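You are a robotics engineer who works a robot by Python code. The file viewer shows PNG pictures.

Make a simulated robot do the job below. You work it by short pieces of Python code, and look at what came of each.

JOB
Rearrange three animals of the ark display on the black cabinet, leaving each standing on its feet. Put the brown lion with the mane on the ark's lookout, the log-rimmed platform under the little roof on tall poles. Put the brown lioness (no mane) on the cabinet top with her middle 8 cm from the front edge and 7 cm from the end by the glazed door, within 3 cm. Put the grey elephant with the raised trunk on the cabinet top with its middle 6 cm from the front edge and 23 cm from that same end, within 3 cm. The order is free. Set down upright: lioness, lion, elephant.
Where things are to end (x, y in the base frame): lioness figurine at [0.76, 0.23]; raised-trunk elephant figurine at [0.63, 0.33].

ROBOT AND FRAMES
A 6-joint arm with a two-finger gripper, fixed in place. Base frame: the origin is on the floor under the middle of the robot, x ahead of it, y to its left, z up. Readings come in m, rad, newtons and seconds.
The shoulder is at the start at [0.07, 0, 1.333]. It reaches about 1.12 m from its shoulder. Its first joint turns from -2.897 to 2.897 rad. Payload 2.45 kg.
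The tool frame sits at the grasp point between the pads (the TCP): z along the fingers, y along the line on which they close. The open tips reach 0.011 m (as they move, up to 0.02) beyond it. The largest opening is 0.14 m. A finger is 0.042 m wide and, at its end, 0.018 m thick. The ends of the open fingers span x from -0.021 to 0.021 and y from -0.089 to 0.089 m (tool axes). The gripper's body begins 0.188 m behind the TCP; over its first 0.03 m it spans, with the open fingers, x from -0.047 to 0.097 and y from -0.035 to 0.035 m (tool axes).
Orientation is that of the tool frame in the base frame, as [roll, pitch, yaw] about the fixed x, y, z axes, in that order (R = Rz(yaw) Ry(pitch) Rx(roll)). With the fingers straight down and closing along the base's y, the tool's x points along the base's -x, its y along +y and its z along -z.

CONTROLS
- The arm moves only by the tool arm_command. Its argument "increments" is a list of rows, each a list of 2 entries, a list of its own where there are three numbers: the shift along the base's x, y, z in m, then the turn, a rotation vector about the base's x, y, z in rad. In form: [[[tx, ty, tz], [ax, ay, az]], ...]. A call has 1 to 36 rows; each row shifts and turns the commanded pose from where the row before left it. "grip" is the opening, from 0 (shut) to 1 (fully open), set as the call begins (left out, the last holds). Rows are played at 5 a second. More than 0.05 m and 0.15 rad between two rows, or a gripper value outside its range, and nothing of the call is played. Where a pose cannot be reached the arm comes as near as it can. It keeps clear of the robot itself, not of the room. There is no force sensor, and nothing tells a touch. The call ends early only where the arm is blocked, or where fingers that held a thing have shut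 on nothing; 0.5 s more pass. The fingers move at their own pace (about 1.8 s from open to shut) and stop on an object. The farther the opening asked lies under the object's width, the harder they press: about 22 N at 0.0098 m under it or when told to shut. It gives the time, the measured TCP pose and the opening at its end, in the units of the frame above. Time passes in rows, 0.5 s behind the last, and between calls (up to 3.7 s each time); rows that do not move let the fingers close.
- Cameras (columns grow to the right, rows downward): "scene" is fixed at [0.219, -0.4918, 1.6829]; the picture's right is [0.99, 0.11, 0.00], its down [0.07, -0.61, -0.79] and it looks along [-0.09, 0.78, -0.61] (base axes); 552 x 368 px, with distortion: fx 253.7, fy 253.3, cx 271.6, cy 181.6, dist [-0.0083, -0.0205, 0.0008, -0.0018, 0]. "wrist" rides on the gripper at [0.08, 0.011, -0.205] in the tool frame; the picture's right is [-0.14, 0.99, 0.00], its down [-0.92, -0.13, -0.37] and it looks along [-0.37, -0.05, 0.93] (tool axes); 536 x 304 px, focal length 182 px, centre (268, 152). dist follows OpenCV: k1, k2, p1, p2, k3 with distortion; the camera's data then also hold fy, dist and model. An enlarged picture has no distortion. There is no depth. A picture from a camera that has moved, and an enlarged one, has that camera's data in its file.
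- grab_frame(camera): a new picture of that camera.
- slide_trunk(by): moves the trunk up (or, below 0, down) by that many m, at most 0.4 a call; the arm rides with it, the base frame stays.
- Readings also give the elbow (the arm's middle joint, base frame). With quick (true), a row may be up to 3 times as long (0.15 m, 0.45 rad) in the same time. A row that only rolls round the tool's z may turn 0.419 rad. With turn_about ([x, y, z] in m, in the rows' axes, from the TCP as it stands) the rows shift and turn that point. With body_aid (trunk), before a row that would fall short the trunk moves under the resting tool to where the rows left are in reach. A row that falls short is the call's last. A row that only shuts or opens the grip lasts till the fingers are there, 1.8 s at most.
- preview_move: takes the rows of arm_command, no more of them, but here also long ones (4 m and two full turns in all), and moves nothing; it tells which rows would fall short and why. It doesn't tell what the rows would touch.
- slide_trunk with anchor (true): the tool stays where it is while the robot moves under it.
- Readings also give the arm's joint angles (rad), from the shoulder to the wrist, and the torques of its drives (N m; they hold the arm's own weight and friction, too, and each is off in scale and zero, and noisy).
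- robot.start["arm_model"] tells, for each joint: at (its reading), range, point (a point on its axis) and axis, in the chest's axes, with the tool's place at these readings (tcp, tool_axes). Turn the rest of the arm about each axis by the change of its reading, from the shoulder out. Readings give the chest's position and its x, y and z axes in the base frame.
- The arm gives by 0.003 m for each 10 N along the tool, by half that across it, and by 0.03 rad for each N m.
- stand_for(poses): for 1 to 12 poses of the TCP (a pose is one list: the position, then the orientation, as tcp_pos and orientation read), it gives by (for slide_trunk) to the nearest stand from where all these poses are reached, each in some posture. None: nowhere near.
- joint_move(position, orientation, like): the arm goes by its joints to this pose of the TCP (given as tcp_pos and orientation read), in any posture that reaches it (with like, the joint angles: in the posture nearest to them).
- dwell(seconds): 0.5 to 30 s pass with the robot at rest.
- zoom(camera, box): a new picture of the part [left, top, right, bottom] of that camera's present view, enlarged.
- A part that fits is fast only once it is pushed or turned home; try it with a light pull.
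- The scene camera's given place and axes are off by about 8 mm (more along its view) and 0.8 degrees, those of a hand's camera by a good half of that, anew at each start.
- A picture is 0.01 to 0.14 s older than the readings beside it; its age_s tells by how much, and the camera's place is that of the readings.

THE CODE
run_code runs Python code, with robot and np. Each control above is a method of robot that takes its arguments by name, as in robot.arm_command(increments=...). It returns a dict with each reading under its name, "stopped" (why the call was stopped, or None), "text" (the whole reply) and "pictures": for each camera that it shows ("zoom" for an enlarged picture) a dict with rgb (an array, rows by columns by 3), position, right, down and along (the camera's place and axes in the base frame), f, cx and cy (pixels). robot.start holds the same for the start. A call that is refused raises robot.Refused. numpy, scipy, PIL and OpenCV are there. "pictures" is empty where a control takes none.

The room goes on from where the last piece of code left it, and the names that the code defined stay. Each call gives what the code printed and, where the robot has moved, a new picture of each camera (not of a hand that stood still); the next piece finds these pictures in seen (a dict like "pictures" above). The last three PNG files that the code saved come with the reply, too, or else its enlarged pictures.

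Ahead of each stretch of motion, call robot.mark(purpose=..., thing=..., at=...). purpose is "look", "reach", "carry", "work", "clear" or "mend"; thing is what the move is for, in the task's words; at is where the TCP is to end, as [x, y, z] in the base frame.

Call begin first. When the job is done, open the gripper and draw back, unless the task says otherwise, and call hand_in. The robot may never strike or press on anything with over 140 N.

Request:
begin()

```text
The code runs in /workdir/runs/start0.
clock: 0.0
tcp_pos: [0.5009, 0.1047, 1.497]
orientation: [3.141, -0.001, 3.141]
grip_width: 0.1401
joint angles: [-0.237, 0.058, 0.0, 1.433, 0.0, 1.651, 0.236]
joint torques: [0.99, -13.81, -0.04, -10.06, 0.06, -0.04, 0.23]
elbow: [0.1337, 0.0173, 1.7439]
trunk travel left (down, up): [-0.143, 0.087]
chest position: [0.0405, -0.0006, 1.3321]
chest axes: [[1.0, 0.0004, 0.0], [-0.0004, 1.0, 0.0], [0.0, 0.0, 1.0]]
at 0 s; pictures: scene, wrist
```

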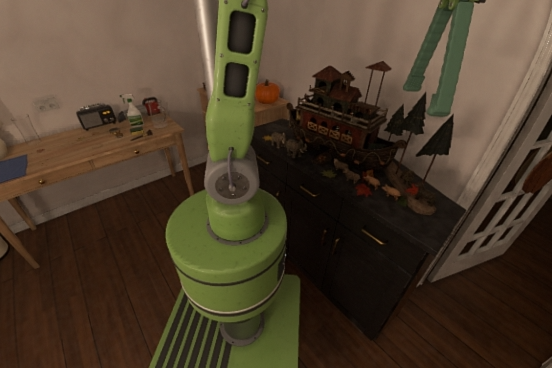

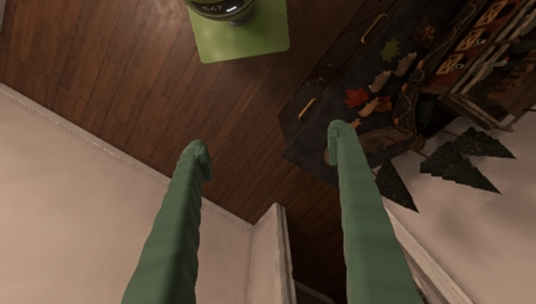

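```python
import numpy as np, cv2
from PIL import Image
print(robot.start.keys())
print(robot.start['arm_model'])
for k,p in robot.start['pictures'].items():
    print(k,{a:b for a,b in p.items() if a!='rgb'})
z1=robot.zoom(camera='scene',box=[250,40,470,260])
print(z1['text'])
z2=robot.zoom(camera='scene',box=[320,140,440,220])
z3=robot.zoom(camera='scene',box=[250,105,350,180])
for z in (z1,z2,z3):
    p=z['pictures']['zoom'];print(p['rgb'].shape,{a:b for a,b in p.items() if a!='rgb'})
```

```text
dict_keys(['stopped', 'text', 'clock', 'tcp_pos', 'orientation', 'grip_width', 'joint angles', 'joint torques', 'elbow', 'trunk travel left (down, up)', 'chest position', 'chest axes', 'pictures', 'arm_model'])
{'at': [-0.23684, 0.05777, 0.0, 1.43309, 0.0, 1.65091, 0.23632], 'range': [[-2.86234, 2.86234], [-1.46608, 2.05949], [0.0, 0.0], [0.03491, 2.56563], [-2.86234, 2.86234], [-2.00713, 2.00713], [-3.00197, 3.00197]], 'point': [[0.03, 0.0, -0.175], [0.03, 0.0, 0.0], [0.037, 0.0017, 0.1246], [0.0922, 0.015, 0.413], [0.2081, 0.043, 0.4627], [0.4612, 0.1041, 0.4836], [0.4612, 0.1041, 0.4136]], 'axis': [[0.0, 0.0, -1.0], [-0.2346, 0.9721, 0.0], [0.0, 0.0, 0.0], [-0.2346, 0.9721, 0.0], [0.969, 0.2339, 0.0799], [-0.2346, 0.9721, -0.0001], [0.0, -0.0001, -1.0]], 'slides': [False, False, False, False, False, False, False], 'tcp': [0.4611, 0.1041, 0.1636], 'tool_axes': [[-1.0, -0.0005, 0.0], [-0.0005, 1.0, -0.0001], [0.0, -0.0001, -1.0]]}
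scene {'position': array([ 0.219 , -0.4918,  1.6829]), 'right': array([0.9934, 0.1145, 0.    ]), 'down': array([ 0.0703, -0.6098, -0.7894]), 'along': array([-0.0904,  0.7842, -0.6139]), 'f': 253.7, 'cx': 271.6, 'cy': 181.6, 'fy': 253.3, 'dist': array([-0.0083, -0.0205,  0.0008, -0.0018,  0.    ]), 'model': 'radial', 'age_s': 0.044}
wrist {'position': array([0.4201, 0.1154, 1.7   ]), 'right': array([ 1.375e-01,  9.905e-01, -4.000e-04]), 'down': array([ 0.9208, -0.1276,  0.3687]), 'along': array([ 0.3651, -0.051 , -0.9296]), 'f': 181.6, 'cx': 268.0, 'cy': 152.0, 'age_s': 0.023}
1.64 times; it has an f, cx and cy of its own
(372, 552, 3) {'position': array([ 0.219 , -0.4918,  1.6829]), 'right': array([0.9934, 0.1145, 0.    ]), 'down': array([ 0.0703, -0.6098, -0.7894]), 'along': array([-0.0904,  0.7842, -0.6139]), 'f': 416.6, 'cx': 125.0, 'cy': 240.8, 'age_s': 0.044}
(372, 552, 3) {'position': array([ 0.219 , -0.4918,  1.6829]), 'right': array([0.9934, 0.1145, 0.    ]), 'down': array([ 0.0703, -0.6098, -0.7894]), 'along': array([-0.0904,  0.7842, -0.6139]), 'f': 1146.8, 'cx': -219.1, 'cy': 193.9, 'age_s': 0.044}
(372, 552, 3) {'position': array([ 0.219 , -0.4918,  1.6829]), 'right': array([0.9934, 0.1145, 0.    ]), 'down': array([ 0.0703, -0.6098, -0.7894]), 'along': array([-0.0904,  0.7842, -0.6139]), 'f': 1251.4, 'cx': 134.9, 'cy': 380.2, 'age_s': 0.044}
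at 0 s; pictures: 002_zoom.png, 003_zoom.png, 004_zoom.png
```

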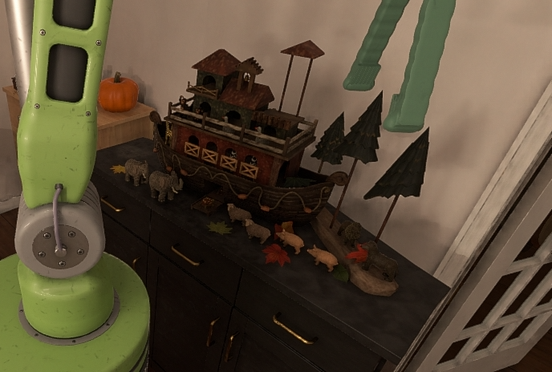

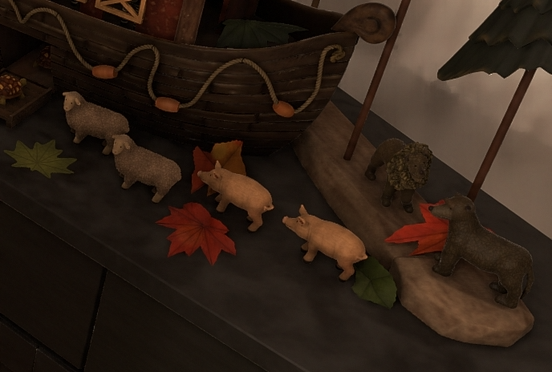

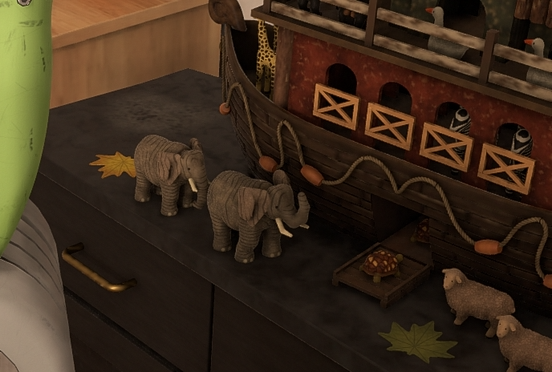

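```python
def show(p,name,gamma=0.55,scale=2,grid=False):
    im=p['rgb'].astype(np.float32)/255
    im=(np.clip(im,0,1)**gamma*255).astype(np.uint8)
    im=cv2.resize(im,None,fx=scale,fy=scale,interpolation=cv2.INTER_CUBIC)
    Image.fromarray(im).save(name)
    return im
def zm(cam,box,name=None,**k):
    p=robot.zoom(camera=cam,box=box)['pictures']['zoom']
    if name: show(p,name,**k)
    return p
S_look=zm('scene',[320,55,420,135],'a.png')
S_lions=zm('scene',[365,150,455,220],'b.png')
W0=zm('wrist',[320,0,536,220],'c.png')
```

```text
at 0 s; pictures: a.png, b.png, c.png
```

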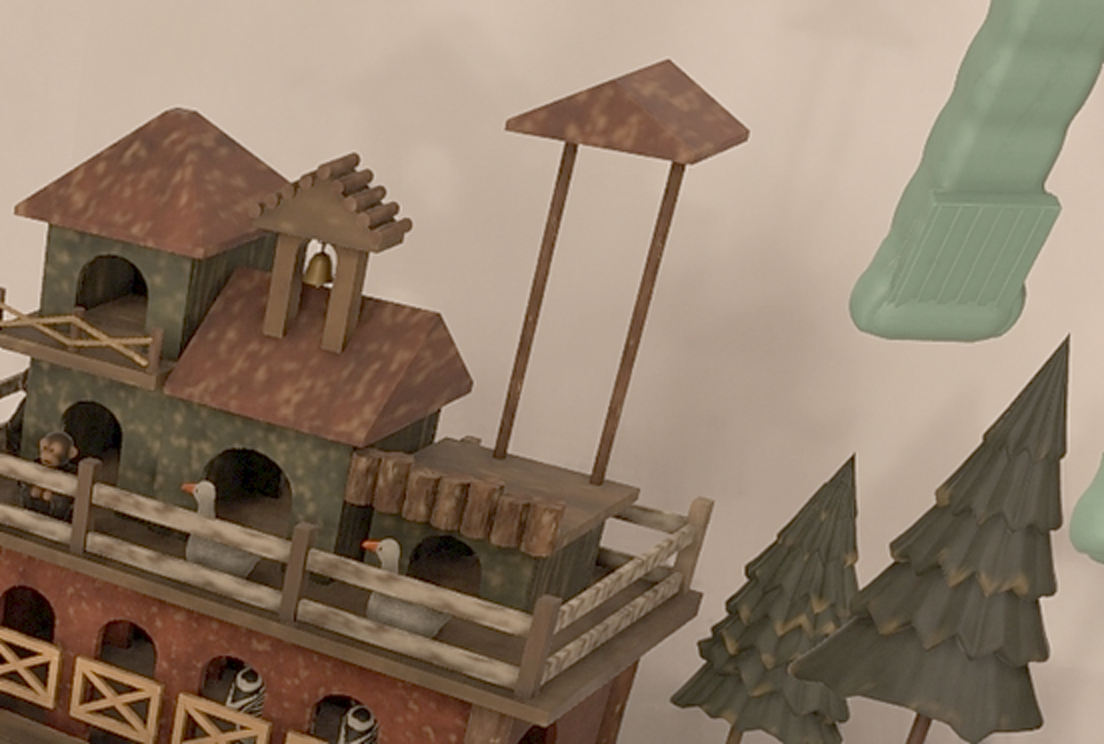

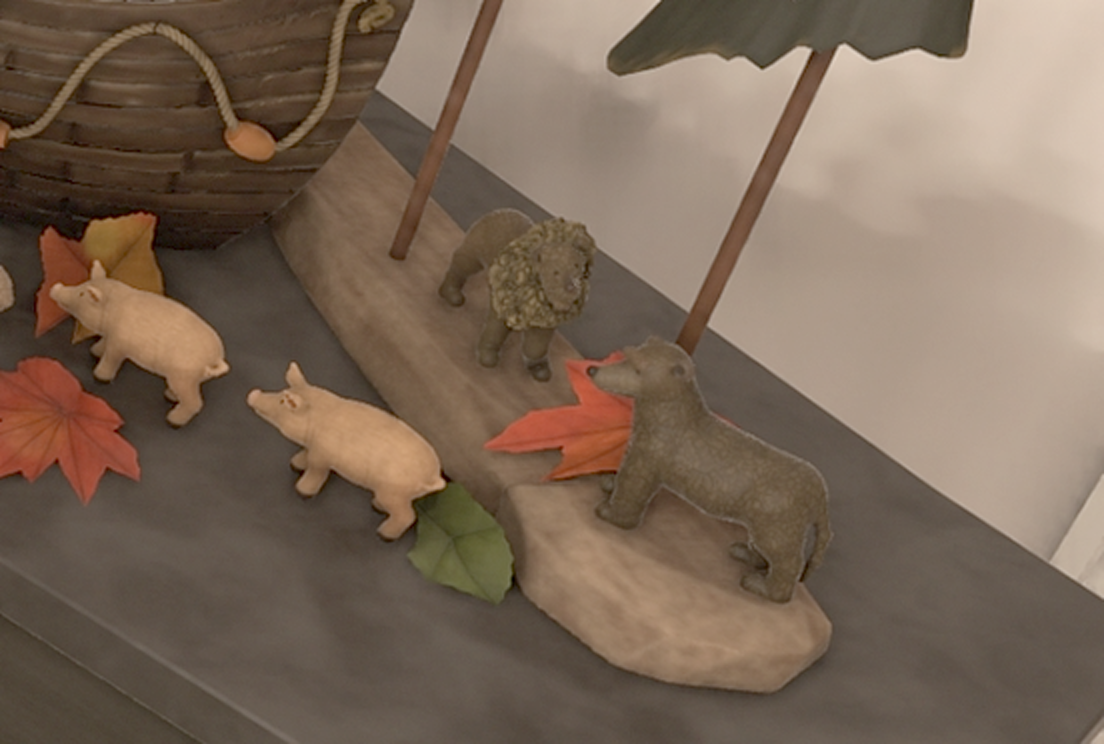

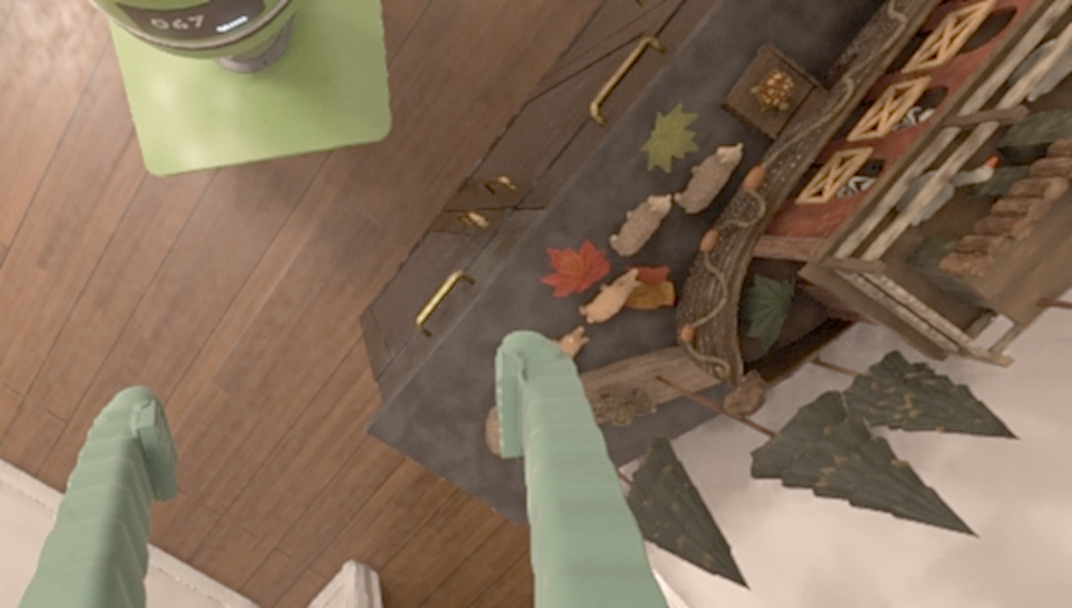

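```python
def ray(p,u,v,s=1):
    # (u,v) in picture scaled by s
    u=(u+0.5)/s-0.5; v=(v+0.5)/s-0.5
    if 'dist' in p:
        K=np.array([[p['f'],0,p['cx']],[0,p['fy'],p['cy']],[0,0,1]])
        x,y=cv2.undistortPoints(np.array([[[u,v]]],float),K,np.array(p['dist']))[0,0]
    else:
        x=(u-p['cx'])/p['f']; y=(v-p['cy'])/p['f']
    d=np.array(p['right'])*x+np.array(p['down'])*y+np.array(p['along'])
    return np.array(p['position']),d/np.linalg.norm(d)
def tri(*rays):
    A=np.zeros((3,3));b=np.zeros(3)
    for o,d in rays:
        M=np.eye(3)-np.outer(d,d);A+=M;b+=M@o
    X=np.linalg.solve(A,b)
    return X,[float(np.linalg.norm(np.cross(X-o,d))) for o,d in rays]
def onz(r,z):
    o,d=r; return o+d*(z-o[2])/d[2]
def proj(p,X,s=1):
    q=np.array(X)-p['position']
    x=q@p['right']/(q@p['along']);y=q@p['down']/(q@p['along'])
    return np.array([(x*p['f']+p['cx']+.5)*s-.5,(y*p['f']+p['cy']+.5)*s-.5])
np.set_printoptions(precision=4,suppress=True)
W1=zm('wrist',[270,70,420,180],'a.png')
W2=zm('wrist',[400,40,536,200],'b.png')
S_all=zm('scene',[340,80,490,270],'c.png')
```

```text
at 0 s; pictures: a.png, b.png, c.png
```

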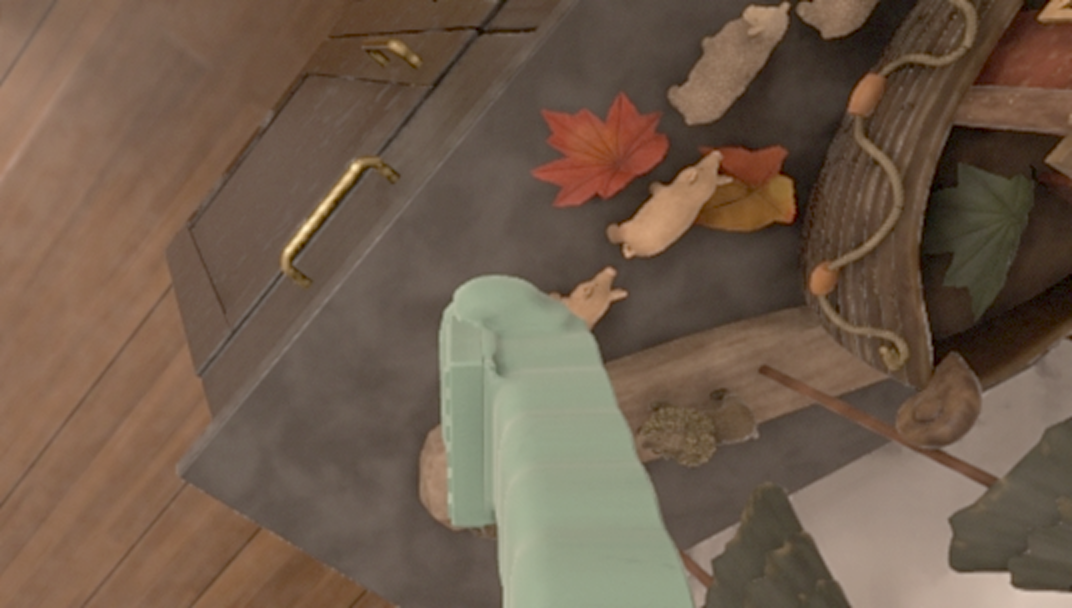

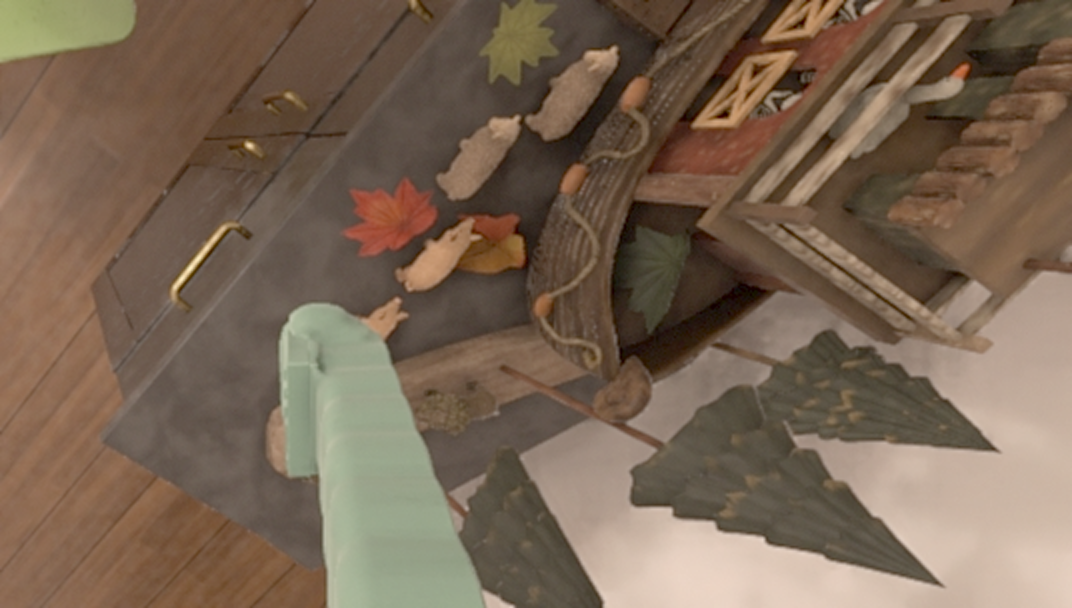

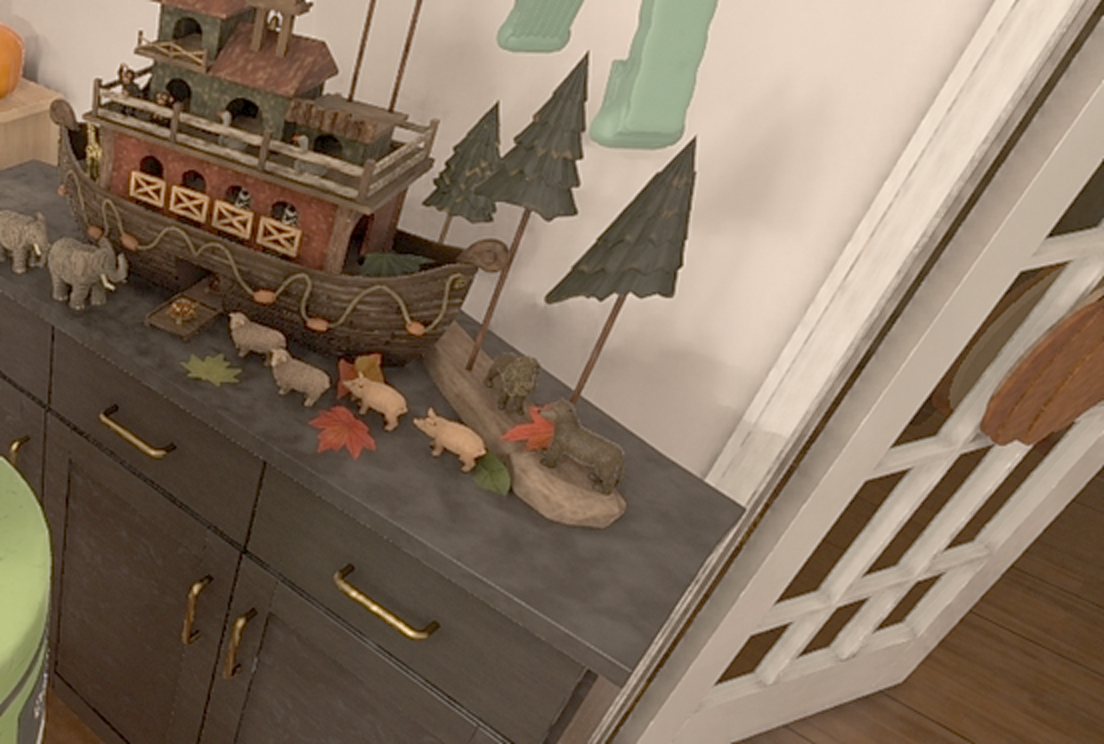

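```python
pairs={
'corner':((S_all,632,673),(W1,180,472)),
'pig1nose':((S_lions,55,291),(W1,717,154)),
'pig2nose':((S_lions,252,399),(W1,610,270)),
'pig2ear':((S_lions,294,365),(W1,626,294)),
'tree2base':((S_lions,398,257),(W1,762,370)),
'tree2top':((S_all,588,53),(W2,944,586)),
'tree1top':((S_all,498,101),(W2,1000,452)),
'tree3top':((S_all,696,137),(W0,748,587)),
'bead1':((S_lions,250,140),(W1,823,279)),
'bead2':((S_all,317,324),(W1,866,95)),
'bead3':((S_all,264,296),(W2,634,93)),
'beak':((S_look,368,546),(W2,962,70)),
'turtle':((S_all,183,308),(W0,773,90)),
'pole_r':((S_look,597,483),(W2,1028,264)),
'platcorner':((S_look,638,491),(W2,1003,297)),
'post':((S_look,703,501),(W2,985,345)),
'post_f':((S_look,548,599),(W2,808,213)),
'deckcorner':((S_look,543,720),(W2,700,226)),
'logend':((S_look,548,506),(W2,948,214)),
}
for k,(a,b) in pairs.items():
    X,e=tri(ray(*a,s=2),ray(*b,s=2));print(k,X,np.round(e,4))
```

```text
corner [0.7482 0.1276 0.928 ] [0.0007 0.0007]
pig1nose [0.5492 0.5396 0.9441] [0.0034 0.0034]
pig2nose [0.6227 0.4671 0.9444] [0.0019 0.0019]
pig2ear [0.6378 0.4722 0.9606] [0.0015 0.0015]
tree2base [0.7203 0.5925 0.9385] [0.0009 0.0009]
tree2top [0.7374 0.6222 1.3418] [0.0026 0.0026]
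tree1top [0.725  0.7899 1.2251] [0.0002 0.0002]
tree3top [0.7874 0.4592 1.3177] [0.0031 0.0031]
bead1 [0.6343 0.5886 1.0013] [0.0017 0.0017]
bead2 [0.5173 0.6131 0.9838] [0.0033 0.0033]
bead3 [0.4471 0.6417 1.0053] [0.0046 0.0046]
beak [0.4566 0.6965 1.2027] [0.0058 0.0058]
turtle [0.3483 0.6902 0.9497] [0.0056 0.0056]
pole_r [0.589  0.7772 1.2098] [0.004 0.004]
platcorner [0.6108 0.7713 1.2081] [0.0029 0.0029]
post [0.6501 0.7829 1.1995] [0.0027 0.0027]
post_f [0.5319 0.614  1.2119] [0.0041 0.0041]
deckcorner [0.5406 0.593  1.1568] [0.0018 0.0018]
logend [0.5404 0.6835 1.2319] [0.004 0.004]
at 0 s; pictures: none, as the robot has not moved
```

```python
S_trees=zm('scene',[380,85,470,165],'a.png')
S_el=zm('scene',[262,118,332,168],'b.png')
W3=zm('wrist',[350,110,470,215],'c.png')
print(S_el['f'],S_lions['f'])
for z in (0.93,0.94,0.95):
    print(z)
    for k,uv in dict(lion_rr=(452,300),lion_fr=(488,362),lion_fl=(540,377),ls_fl=(618,522),ls_fr=(608,487),ls_rl=(768,595),ls_rr=(742,555),t2=(398,257)).items():
        print(' ',k,onz(ray(S_lions,*uv,s=2),z))
```

```text
1878.2 1329.2
0.93
  lion_rr [0.7428 0.5722 0.93  ]
  lion_fr [0.7456 0.5253 0.93  ]
  lion_fl [0.7657 0.5166 0.93  ]
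  ls_fl [0.7676 0.418  0.93  ]
  ls_fr [0.771 0.441 0.93 ]
  ls_rl [0.8136 0.3782 0.93  ]
  ls_rr [0.8121 0.4024 0.93  ]
  t2 [0.7269 0.6048 0.93  ]
0.94
  lion_rr [0.7359 0.558  0.94  ]
  lion_fr [0.7386 0.5118 0.94  ]
  lion_fl [0.7584 0.5032 0.94  ]
  ls_fl [0.7603 0.4059 0.94  ]
  ls_fr [0.7636 0.4286 0.94  ]
  ls_rl [0.8057 0.3666 0.94  ]
  ls_rr [0.8042 0.3905 0.94  ]
  t2 [0.7202 0.5902 0.94  ]
0.95
  lion_rr [0.7289 0.5439 0.95  ]
  lion_fr [0.7316 0.4982 0.95  ]
  lion_fl [0.7512 0.4898 0.95  ]
  ls_fl [0.7531 0.3938 0.95  ]
  ls_fr [0.7563 0.4162 0.95  ]
  ls_rl [0.7978 0.3551 0.95  ]
  ls_rr [0.7963 0.3786 0.95  ]
  t2 [0.7135 0.5757 0.95  ]
at 0 s; pictures: a.png, b.png, c.png
```

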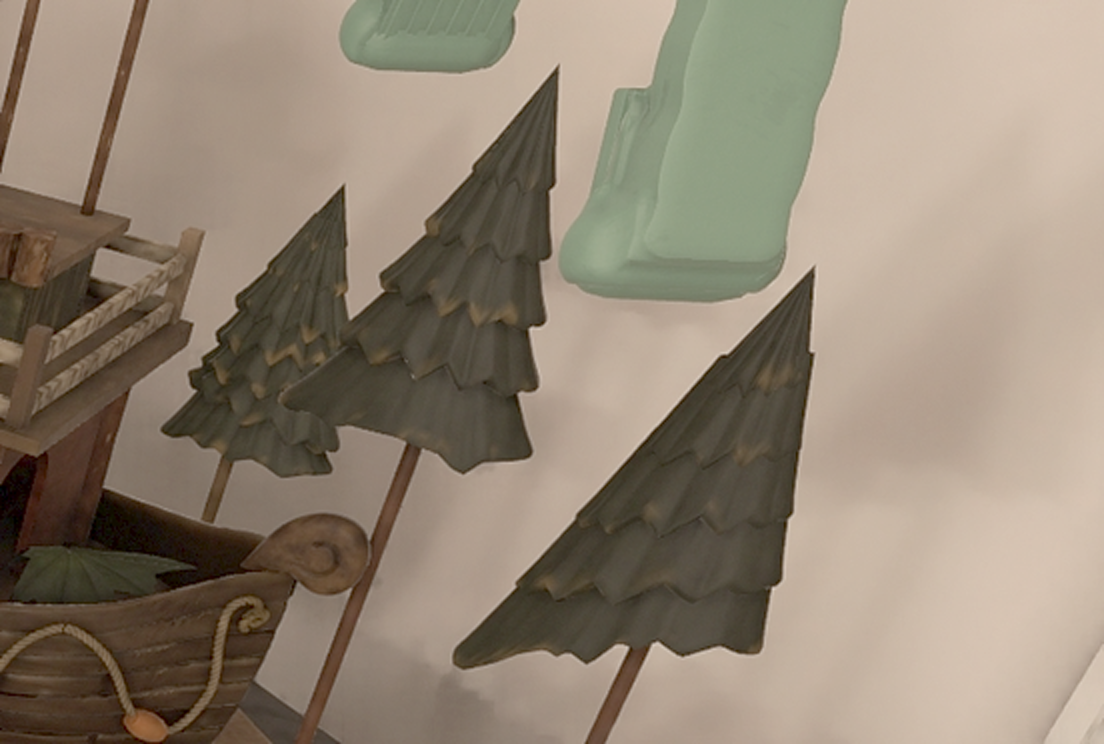

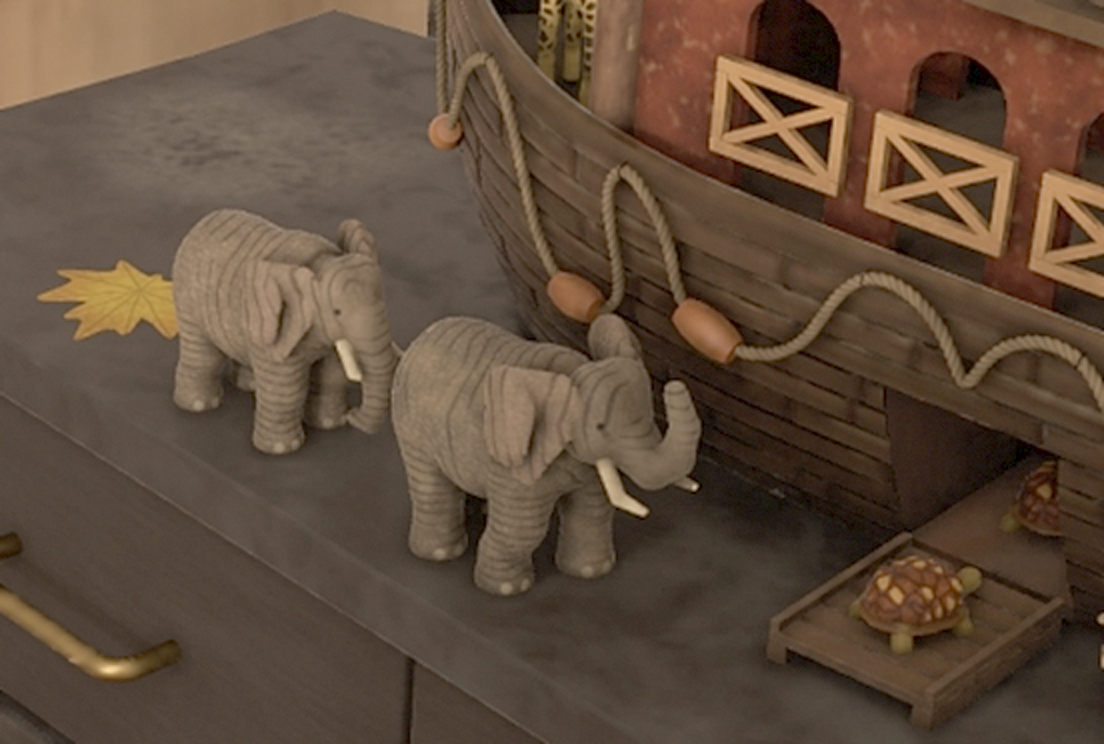

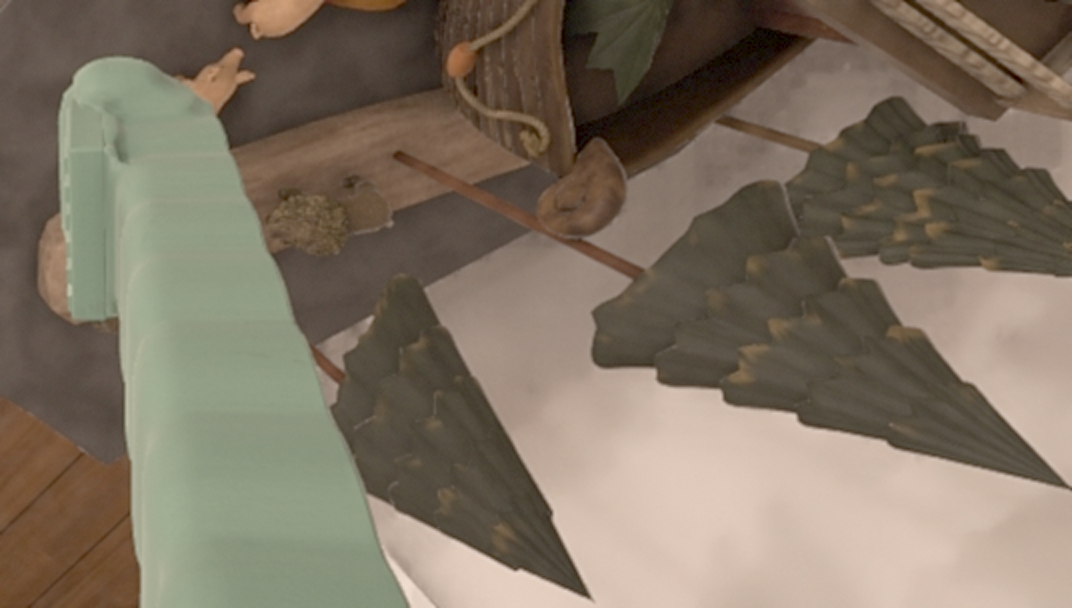

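```python
pairs2={
't3left':((S_trees,456,660),(W3,403,277)),
't2left':((S_trees,282,402),(W3,775,184)),
't2right':((S_trees,530,455),(W3,597,360)),
't3top':((S_trees,815,266),(W3,592,601)),
'scroll':((S_trees,322,552),(W3,575,200)),
'mane':((S_lions,545,265),(W3,308,222)),
}
for k,(a,b) in pairs2.items():
    X,e=tri(ray(*a,s=2),ray(*b,s=2));print(k,X,np.round(e,4))
for z in (1.14,1.16,1.18): print('t3right',onz(ray(S_trees,760,650,2),z))
for z in (0.91,0.92):
    print([onz(ray(S_all,*uv,2),z) for uv in [(745,508),(600,412),(632,673),(0,290)]])
    print([onz(ray(W1,*uv,2),z) for uv in [(180,472),(395,605),(790,492),(690,547),(570,0)]])
    print('el',[onz(ray(S_el,*uv,2),z) for uv in [(437,548),(503,582),(585,565)]])
    print('pig2 feet',[onz(ray(S_lions,*uv,2),z) for uv in [(305,492),(390,535)]])
print('door bottom',[onz(ray(robot.start['pictures']['scene'],*uv),0.01) for uv in [(431,282),(502,256)]])
# roof
for uv in [(678,163),(690,163),(748,137),(507,125),(668,61),(570,143)]:
    o,d=ray(S_look,*uv,2)
    print(uv,[o+d*(y-o[1])/d[1] for y in (0.74,0.777,0.82)])
print('plat',[onz(ray(S_look,*uv,2),1.21) for uv in [(500,457),(597,483),(638,491),(447,438),(560,535),(410,462)]])
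```

```text
t3left [0.7336 0.5011 1.1036] [0.001 0.001]
t2left [0.6785 0.6603 1.1575] [0.0008 0.0008]
t2right [0.7596 0.5623 1.1815] [0.0001 0.0001]
t3top [0.7891 0.4604 1.3199] [0.0041 0.0041]
scroll [0.6963 0.5955 1.1067] [0.0004 0.0004]
mane [0.734  0.4923 1.0081] [0.0011 0.0011]
t3right [0.8384 0.463  1.14  ]
t3right [0.8156 0.4278 1.16  ]
t3right [0.7928 0.3926 1.18  ]
[array([0.9809, 0.394 , 0.91  ]), array([0.883 , 0.5597, 0.91  ]), array([0.7615, 0.1424, 0.91  ]), array([0.084, 0.769, 0.91 ])]
[array([0.7551, 0.1281, 0.91  ]), array([0.9107, 0.3053, 0.91  ]), array([0.8456, 0.6453, 0.91  ]), array([0.8876, 0.564 , 0.91  ]), array([0.4286, 0.4466, 0.91  ])]
el [array([0.1773, 0.7579, 0.91  ]), array([0.2039, 0.7362, 0.91  ]), array([0.2347, 0.752 , 0.91  ])]
pig2 feet [array([0.6518, 0.447 , 0.91  ]), array([0.6814, 0.4221, 0.91  ])]
[array([0.971 , 0.3826, 0.92  ]), array([0.8744, 0.546 , 0.92  ]), array([0.7545, 0.1342, 0.92  ]), array([0.0857, 0.7527, 0.92  ])]
[array([0.7509, 0.128 , 0.92  ]), array([0.9044, 0.3029, 0.92  ]), array([0.8402, 0.6385, 0.92  ]), array([0.8817, 0.5583, 0.92  ]), array([0.4285, 0.4424, 0.92  ])]
el [array([0.1778, 0.7417, 0.92  ]), array([0.2041, 0.7203, 0.92  ]), array([0.2345, 0.7359, 0.92  ])]
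pig2 feet [array([0.6462, 0.4349, 0.92  ]), array([0.6755, 0.4102, 0.92  ])]
door bottom [array([1.2458, 0.6095, 0.01  ]), array([1.9127, 0.8966, 0.01  ])]
(678, 163) [array([0.581 , 0.74  , 1.3827]), array([0.5919, 0.777 , 1.3737]), array([0.6045, 0.82  , 1.3632])]
(690, 163) [array([0.5866, 0.74  , 1.3829]), array([0.5976, 0.777 , 1.3739]), array([0.6105, 0.82  , 1.3634])]
(748, 137) [array([0.6102, 0.74  , 1.3954]), array([0.622 , 0.777 , 1.3868]), array([0.6357, 0.82  , 1.3767])]
(507, 125) [array([0.4967, 0.74  , 1.3977]), array([0.505 , 0.777 , 1.3892]), array([0.5147, 0.82  , 1.3792])]
(668, 61) [array([0.5644, 0.74  , 1.428 ]), array([0.5747, 0.777 , 1.4204]), array([0.5868, 0.82  , 1.4115])]
(570, 143) [array([0.5282, 0.74  , 1.3904]), array([0.5374, 0.777 , 1.3816]), array([0.5482, 0.82  , 1.3714])]
plat [array([0.5465, 0.8073, 1.21  ]), array([0.5922, 0.7741, 1.21  ]), array([0.6118, 0.7648, 1.21  ]), array([0.5218, 0.8338, 1.21  ]), array([0.5582, 0.6984, 1.21  ]), array([0.4956, 0.7939, 1.21  ])]
at 0 s; pictures: none, as the robot has not moved
```

```python
from scipy.spatial.transform import Rotation as Rot, Slerp
S_g=zm('scene',[380,0,510,125],'a.png')
W_g=zm('wrist',[100,100,440,304],'b.png')
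def Rtool(head_deg,tilt_deg,cam_up):
    # fingers point down, leaning so that they advance along heading; closing axis horizontal
    h=np.radians(head_deg);t=np.radians(tilt_deg)
    f=np.array([np.cos(h),np.sin(h),0])
    z=f*np.sin(t)+np.array([0,0,-1])*np.cos(t)
    x=f*np.cos(t)+np.array([0,0,1])*np.sin(t)
    if not cam_up: x=-x
    return np.column_stack([x,np.cross(z,x),z])
def rpy(R): return Rot.from_matrix(R).as_euler('xyz')
AM=robot.start['arm_model']
def fk(q,chest=None,allp=False):
    chest=np.array(robot.start['chest position']) if chest is None else np.array(chest)
    R=np.eye(3);t=np.zeros(3);pts=[]
    for i in range(7):
        ax=np.array(AM['axis'][i]);p=np.array(AM['point'][i])
        pts.append(R@p+t+chest)
        if np.linalg.norm(ax)<.5: continue
        Ri=Rot.from_rotvec(ax/np.linalg.norm(ax)*(q[i]-AM['at'][i])).as_matrix()
        t=t+R@(p-Ri@p);R=R@Ri
    P=R@np.array(AM['tcp'])+t+chest;Rt=R@np.array(AM['tool_axes']).T
    return (P,Rt,pts) if allp else (P,Rt)
from scipy.optimize import least_squares
idx=[0,1,3,4,5,6]
def ik(P,R,q0,chest=None):
    def f(x):
        q=np.zeros(7);q[idx]=x;p,r=fk(q,chest)
        return np.r_[p-P,0.3*Rot.from_matrix(r@R.T).as_rotvec()]
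    s=least_squares(f,np.array(q0)[idx]);q=np.zeros(7);q[idx]=s.x
    return q,np.linalg.norm(s.fun)
q0=robot.start['joint angles']
for name,P,a in [('ls',[.776,.386,.99],(138,25,False)),('ls up',[.776,.386,.99],(138,35,True)),('ls put',[.76,.23,.96],(138,25,False)),
   ('lion',[.745,.51,.99],(70,60,False)),('lion up',[.745,.51,.99],(70,65,True)),('look',[.55,.75,1.26],(45,60,False)),('look up',[.55,.75,1.26],(45,65,True)),
   ('look135',[.55,.75,1.26],(120,60,False)),
   ('el',[.205,.74,.98],(150,0,False)),('el up',[.205,.74,.98],(150,0,True))]:
    q,e=ik(np.array(P),Rtool(*a),q0);print(name,q,round(e,4),fk(q,allp=True)[2][3],fk(q,allp=True)[2][5])
```

```text
ls [-0.3509  1.5322  0.      0.1999  0.387   1.527  -2.0795] 0.0385 [0.4623 0.1428 1.3081] [0.8243 0.2753 1.286 ]
ls up [-0.2996  1.5586  0.      0.1999  0.5276  1.5707  1.0193] 0.0564 [0.4684 0.1223 1.2971] [0.836  0.2359 1.2648]
ls put [-0.1755  1.5765  0.      0.1999  0.3409  1.6363 -2.2566] 0.0017 [0.4799 0.072  1.2897] [0.8581 0.1391 1.2505]
lion [-0.4074  1.1688  0.      1.429  -1.193  -0.7444  0.5888] 0.0 [0.4364 0.1573 1.458 ] [0.6503 0.2496 1.1501]
lion up [-0.3924  1.2069  0.      1.4337  2.0341  0.8438  0.4939] 0.0 [0.4429 0.1535 1.4428] [0.6458 0.2374 1.1251]
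look [-1.0982  0.6933  0.      1.5455  1.1547 -0.2955 -0.9776] 0.0 [0.2056 0.2635 1.6265] [0.3541 0.5541 1.4201]
look up [-1.1048  0.7027  0.      1.6054  0.8199 -0.3997  2.5017] 0.0 [0.2051 0.2669 1.6237] [0.3449 0.5449 1.3951]
look135 [-0.6907  1.3656  0.      0.1999  1.0409  1.4249 -1.4821] 0.0017 [0.3907 0.264  1.3777] [0.6866 0.5086 1.4197]
el [-1.3912  1.1753  0.      0.9137  0.0001  1.0527 -1.2268] 0.0 [0.1418 0.3923 1.4554] [0.2049 0.7401 1.3   ]
el up [-1.391   1.1749  0.      0.9145  0.0001  1.0523  1.9146] 0.0 [0.1419 0.3922 1.4556] [0.2051 0.7399 1.3   ]
at 0 s; pictures: a.png, b.png
```

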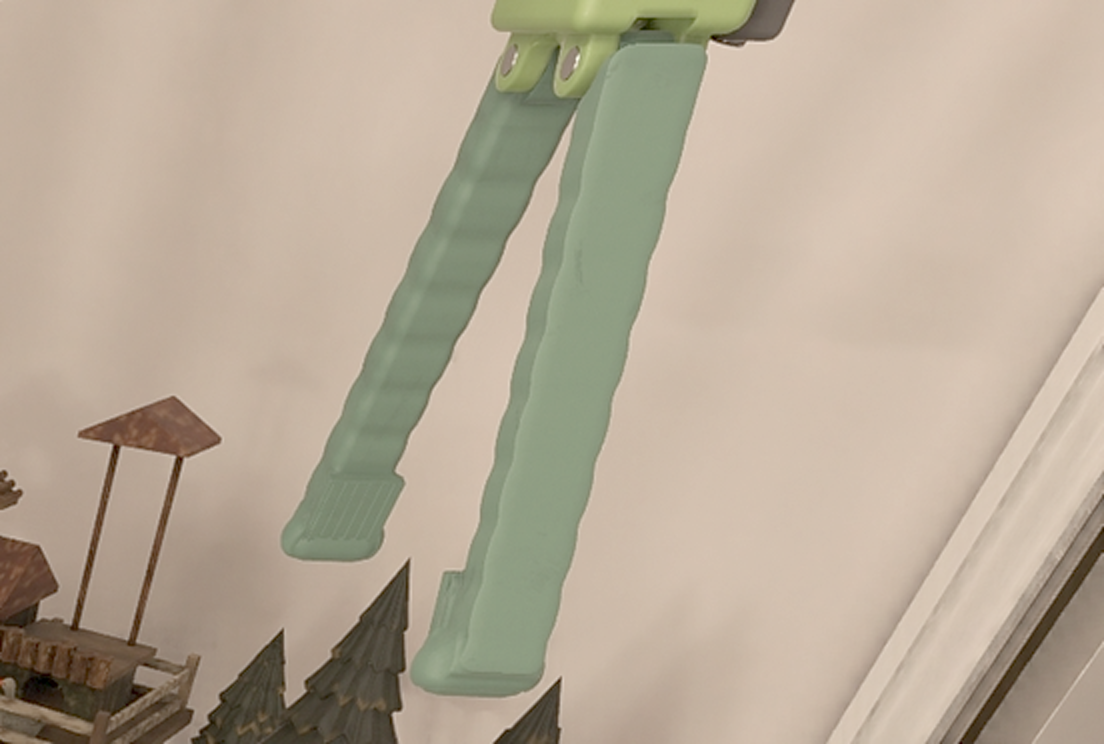

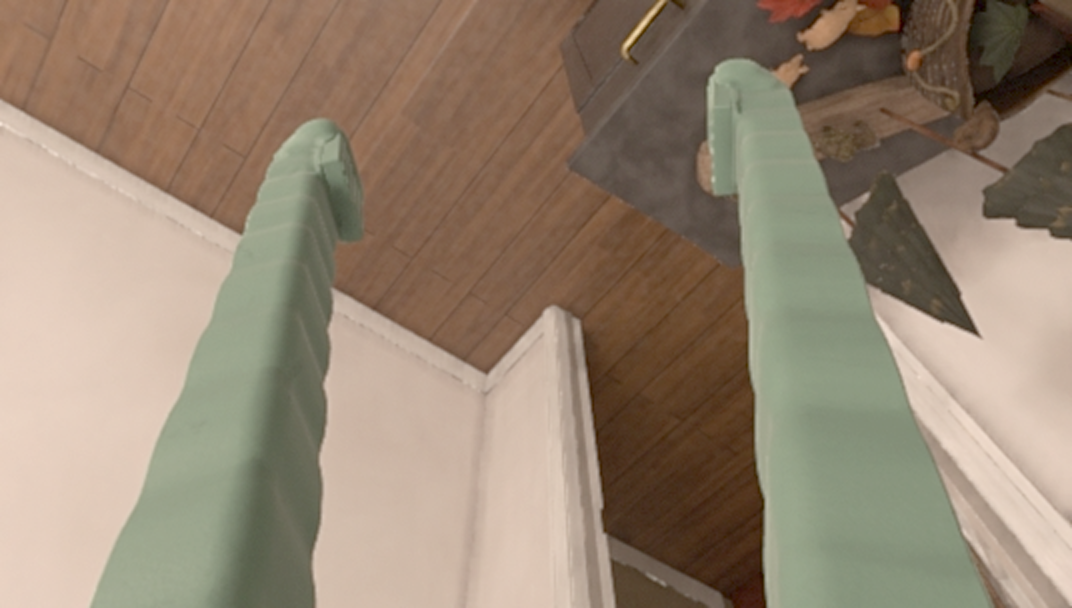

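```python
state=dict(robot.start)
def cur():
    return np.array(state['tcp_pos']),Rot.from_euler('xyz',state['orientation']).as_matrix()
def plan(wps,vmax=0.04,wmax=0.12,blend=0.04,start=None,ramp=2.5):
    P0,R0=cur() if start is None else start
    Ps=[P0]+[np.array(w[0],float) for w in wps];Rs=[R0]
    for w in wps: Rs.append(Rs[-1] if w[1] is None else w[1])
    vs=[w[2] if len(w)>2 else vmax for w in wps]
    L=[max(np.linalg.norm(Ps[i+1]-Ps[i])/vs[i],Rot.from_matrix(Rs[i+1]@Rs[i].T).magnitude()/wmax,1e-3) for i in range(len(wps))]
    T=np.r_[0,np.cumsum(L)];sl=Slerp(T,Rot.from_matrix(np.array(Rs)));Ps=np.array(Ps)
    n=int(np.ceil(T[-1]+ramp));out=[]
    for t in np.linspace(0,T[-1]+ramp,n+1):
        ts=np.clip(np.linspace(t-ramp,t,21),0,T[-1])
        out.append((np.array([np.interp(ts,T,Ps[:,k]).mean() for k in range(3)]),sl(ts).mean().as_matrix()))
    return out
def rows_of(path):
    return [[(b[0]-a[0]).tolist(),Rot.from_matrix(b[1]@a[1].T).as_rotvec().tolist()] for a,b in zip(path[:-1],path[1:])]
def go(wps,grip=None,**k):
    rows=rows_of(plan(wps,**k))
    assert len(rows)<=36,len(rows)
    kw={} if grip is None else dict(grip=grip)
    r=robot.arm_command(increments=rows,**kw);state.update(r)
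    print(len(rows),'rows',r['text']);return r
def pv(wps,**k):
    r=robot.preview_move(increments=rows_of(plan(wps,**k)));print(r['text']);return r
def Rlean(xhead,lean_x,lean_y):
    # tool x heading; wrist leans toward +x (lean_x) and +y (lean_y) of the tool, degrees
    h=np.radians(xhead);x=np.array([np.cos(h),np.sin(h),0]);z=np.array([0,0,-1.]);y=np.cross(z,x)
    R=np.column_stack([x,y,z])
    return R@Rot.from_euler('X',lean_y,degrees=True).as_matrix()@Rot.from_euler('Y',-lean_x,degrees=True).as_matrix()
R_ls=Rlean(138,3,-8);print(R_ls)
P_ls=np.array([.776,.386,.995])
P_pre=P_ls-0.10*R_ls[:,2]
print(ik(P_ls,R_ls,q0),ik(P_pre,R_ls,q0))
pv([(P_pre,R_ls),(P_ls,R_ls)])
P0,R0=cur()
Pm=P0+(P_pre-P0)*0.62
print(Pm)
```

```text
[[-0.7373  0.6626  0.1319]
 [ 0.6736  0.7359  0.0683]
 [-0.0518  0.1392 -0.9889]]
(array([-0.5026,  1.1732,  0.    ,  0.886 , -0.0045,  0.9335,  1.2418]), np.float64(2.4429234390489986e-11)) (array([-0.5031,  1.0039,  0.    ,  0.9634, -0.0043,  1.0254,  1.2418]), np.float64(9.235573606039114e-15))
every row is in reach
[0.6633 0.2749 1.2471]
at 0 s; pictures: scene, wrist
```

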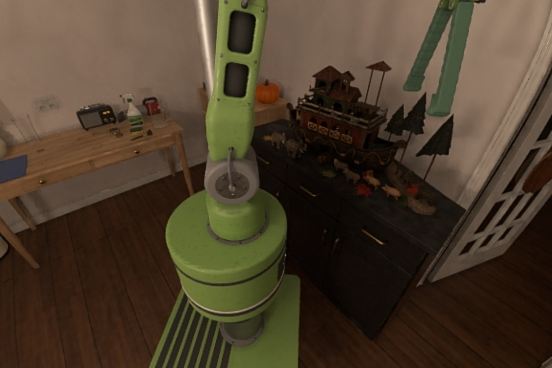

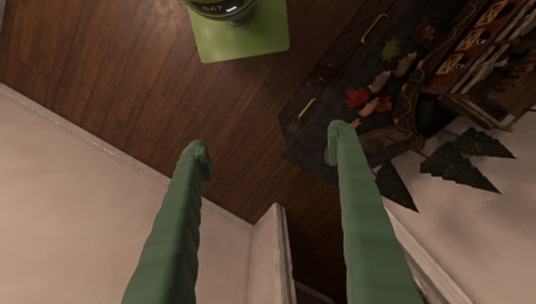

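```python
robot.mark(purpose='reach',thing='brown lioness',at=P_ls.tolist())
Pm=P0+(P_pre-P0)*0.68
r=go([(Pm,R_ls)],grip=0.46)
A_full=r['pictures']['wrist'] if 'wrist' in r['pictures'] else None
print(r['pictures'].keys())
```

```text
12 rows clock: 2.9
tcp_pos: [0.6784, 0.2897, 1.2252]
orientation: [3.0, 0.051, 2.403]
grip_width: 0.0641
joint angles: [-0.443, 0.572, 0.0, 1.417, 0.005, 1.002, 1.176]
joint torques: [1.31, -25.93, 0.15, -9.79, 0.18, -0.36, 0.18]
elbow: [0.3056, 0.113, 1.6617]
joints allow a turn about the tool's z of: [1.745, -4.189]
trunk travel left (down, up): [-0.143, 0.087]
chest position: [0.0402, -0.0008, 1.3321]
chest axes: [[1.0, 0.0, 0.0002], [0.0, 1.0, 0.0001], [-0.0002, -0.0001, 1.0]]
dict_keys([])
at 3 s; pictures: scene, wrist
```

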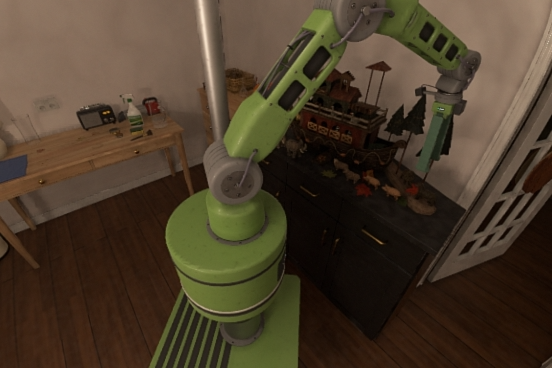

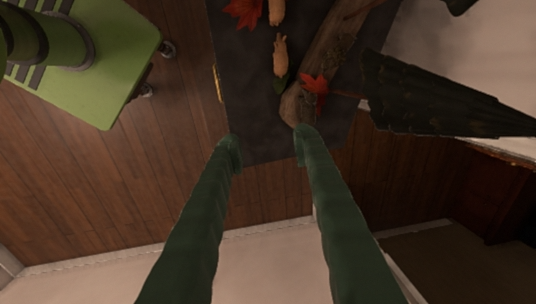

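```python
A0=seen['wrist']
A1=zm('wrist',[250,0,400,140],'a.png')
A2=zm('wrist',[320,0,536,160],'b.png')
S_g2=zm('scene',[390,45,490,185],'c.png')
stA=dict(state)
```

```text
at 3 s; pictures: a.png, b.png, c.png
```

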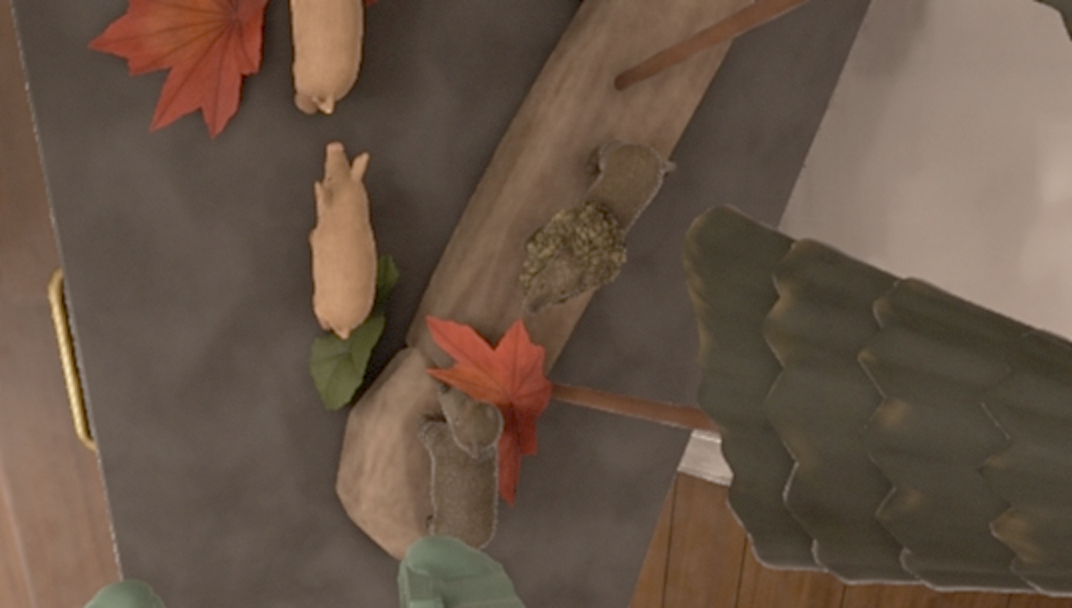

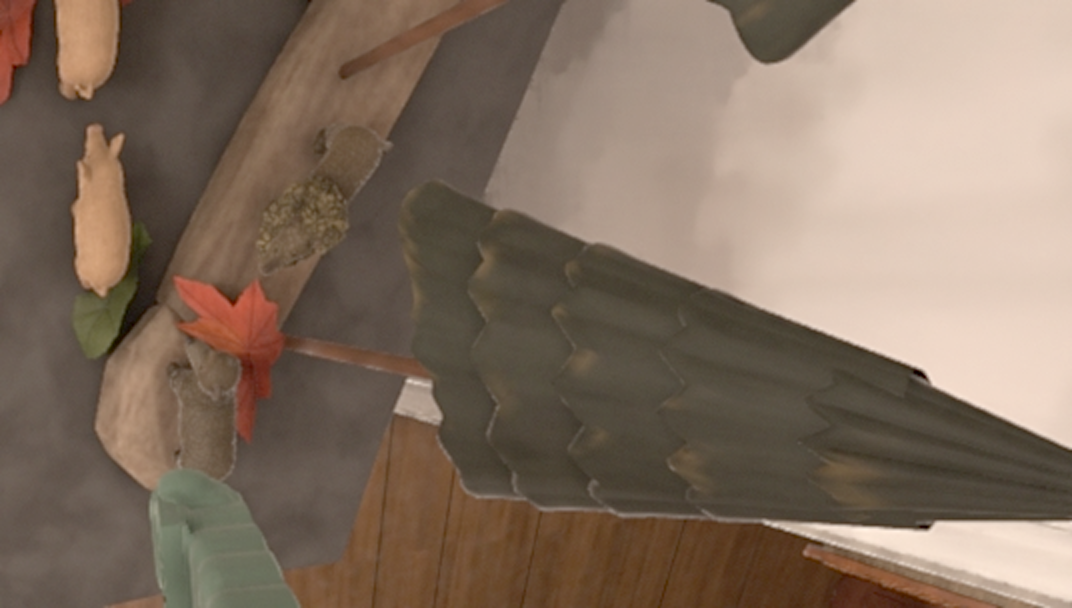

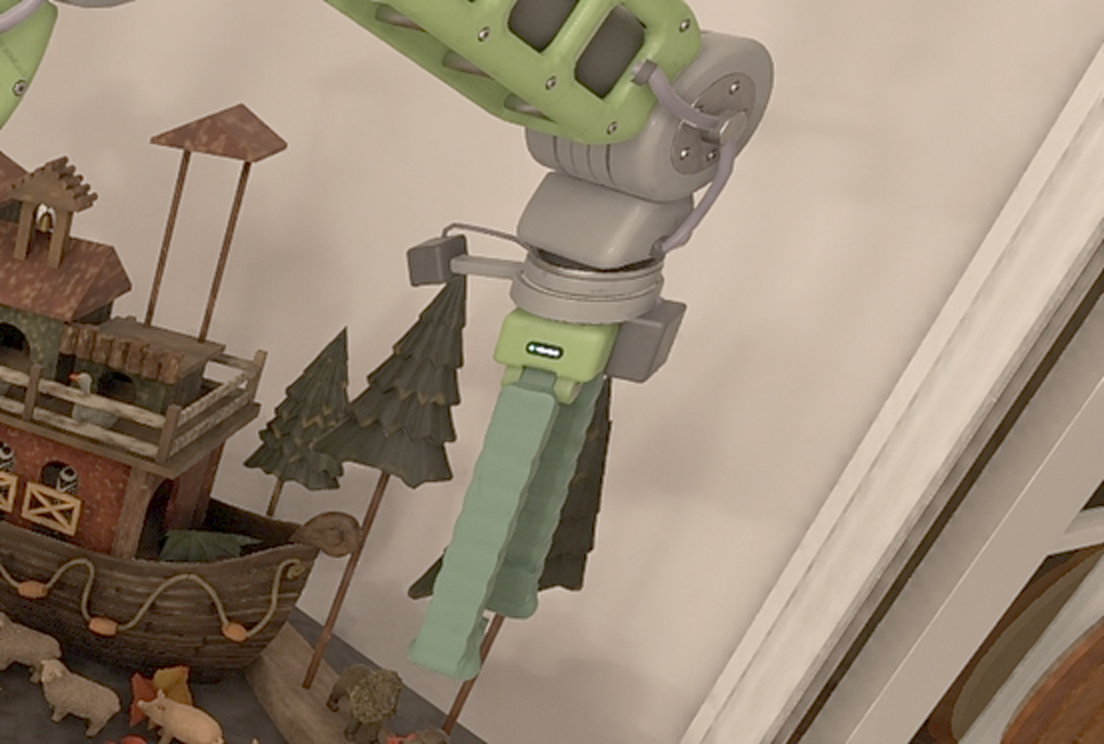

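```python
A3=zm('wrist',[265,75,355,135],'a.png',gamma=0.45)
A4=zm('wrist',[300,12,390,72],'b.png',gamma=0.45)
A5=zm('wrist',[190,0,380,180],'c.png',gamma=0.45)
```

```text
at 3 s; pictures: a.png, b.png, c.png
```

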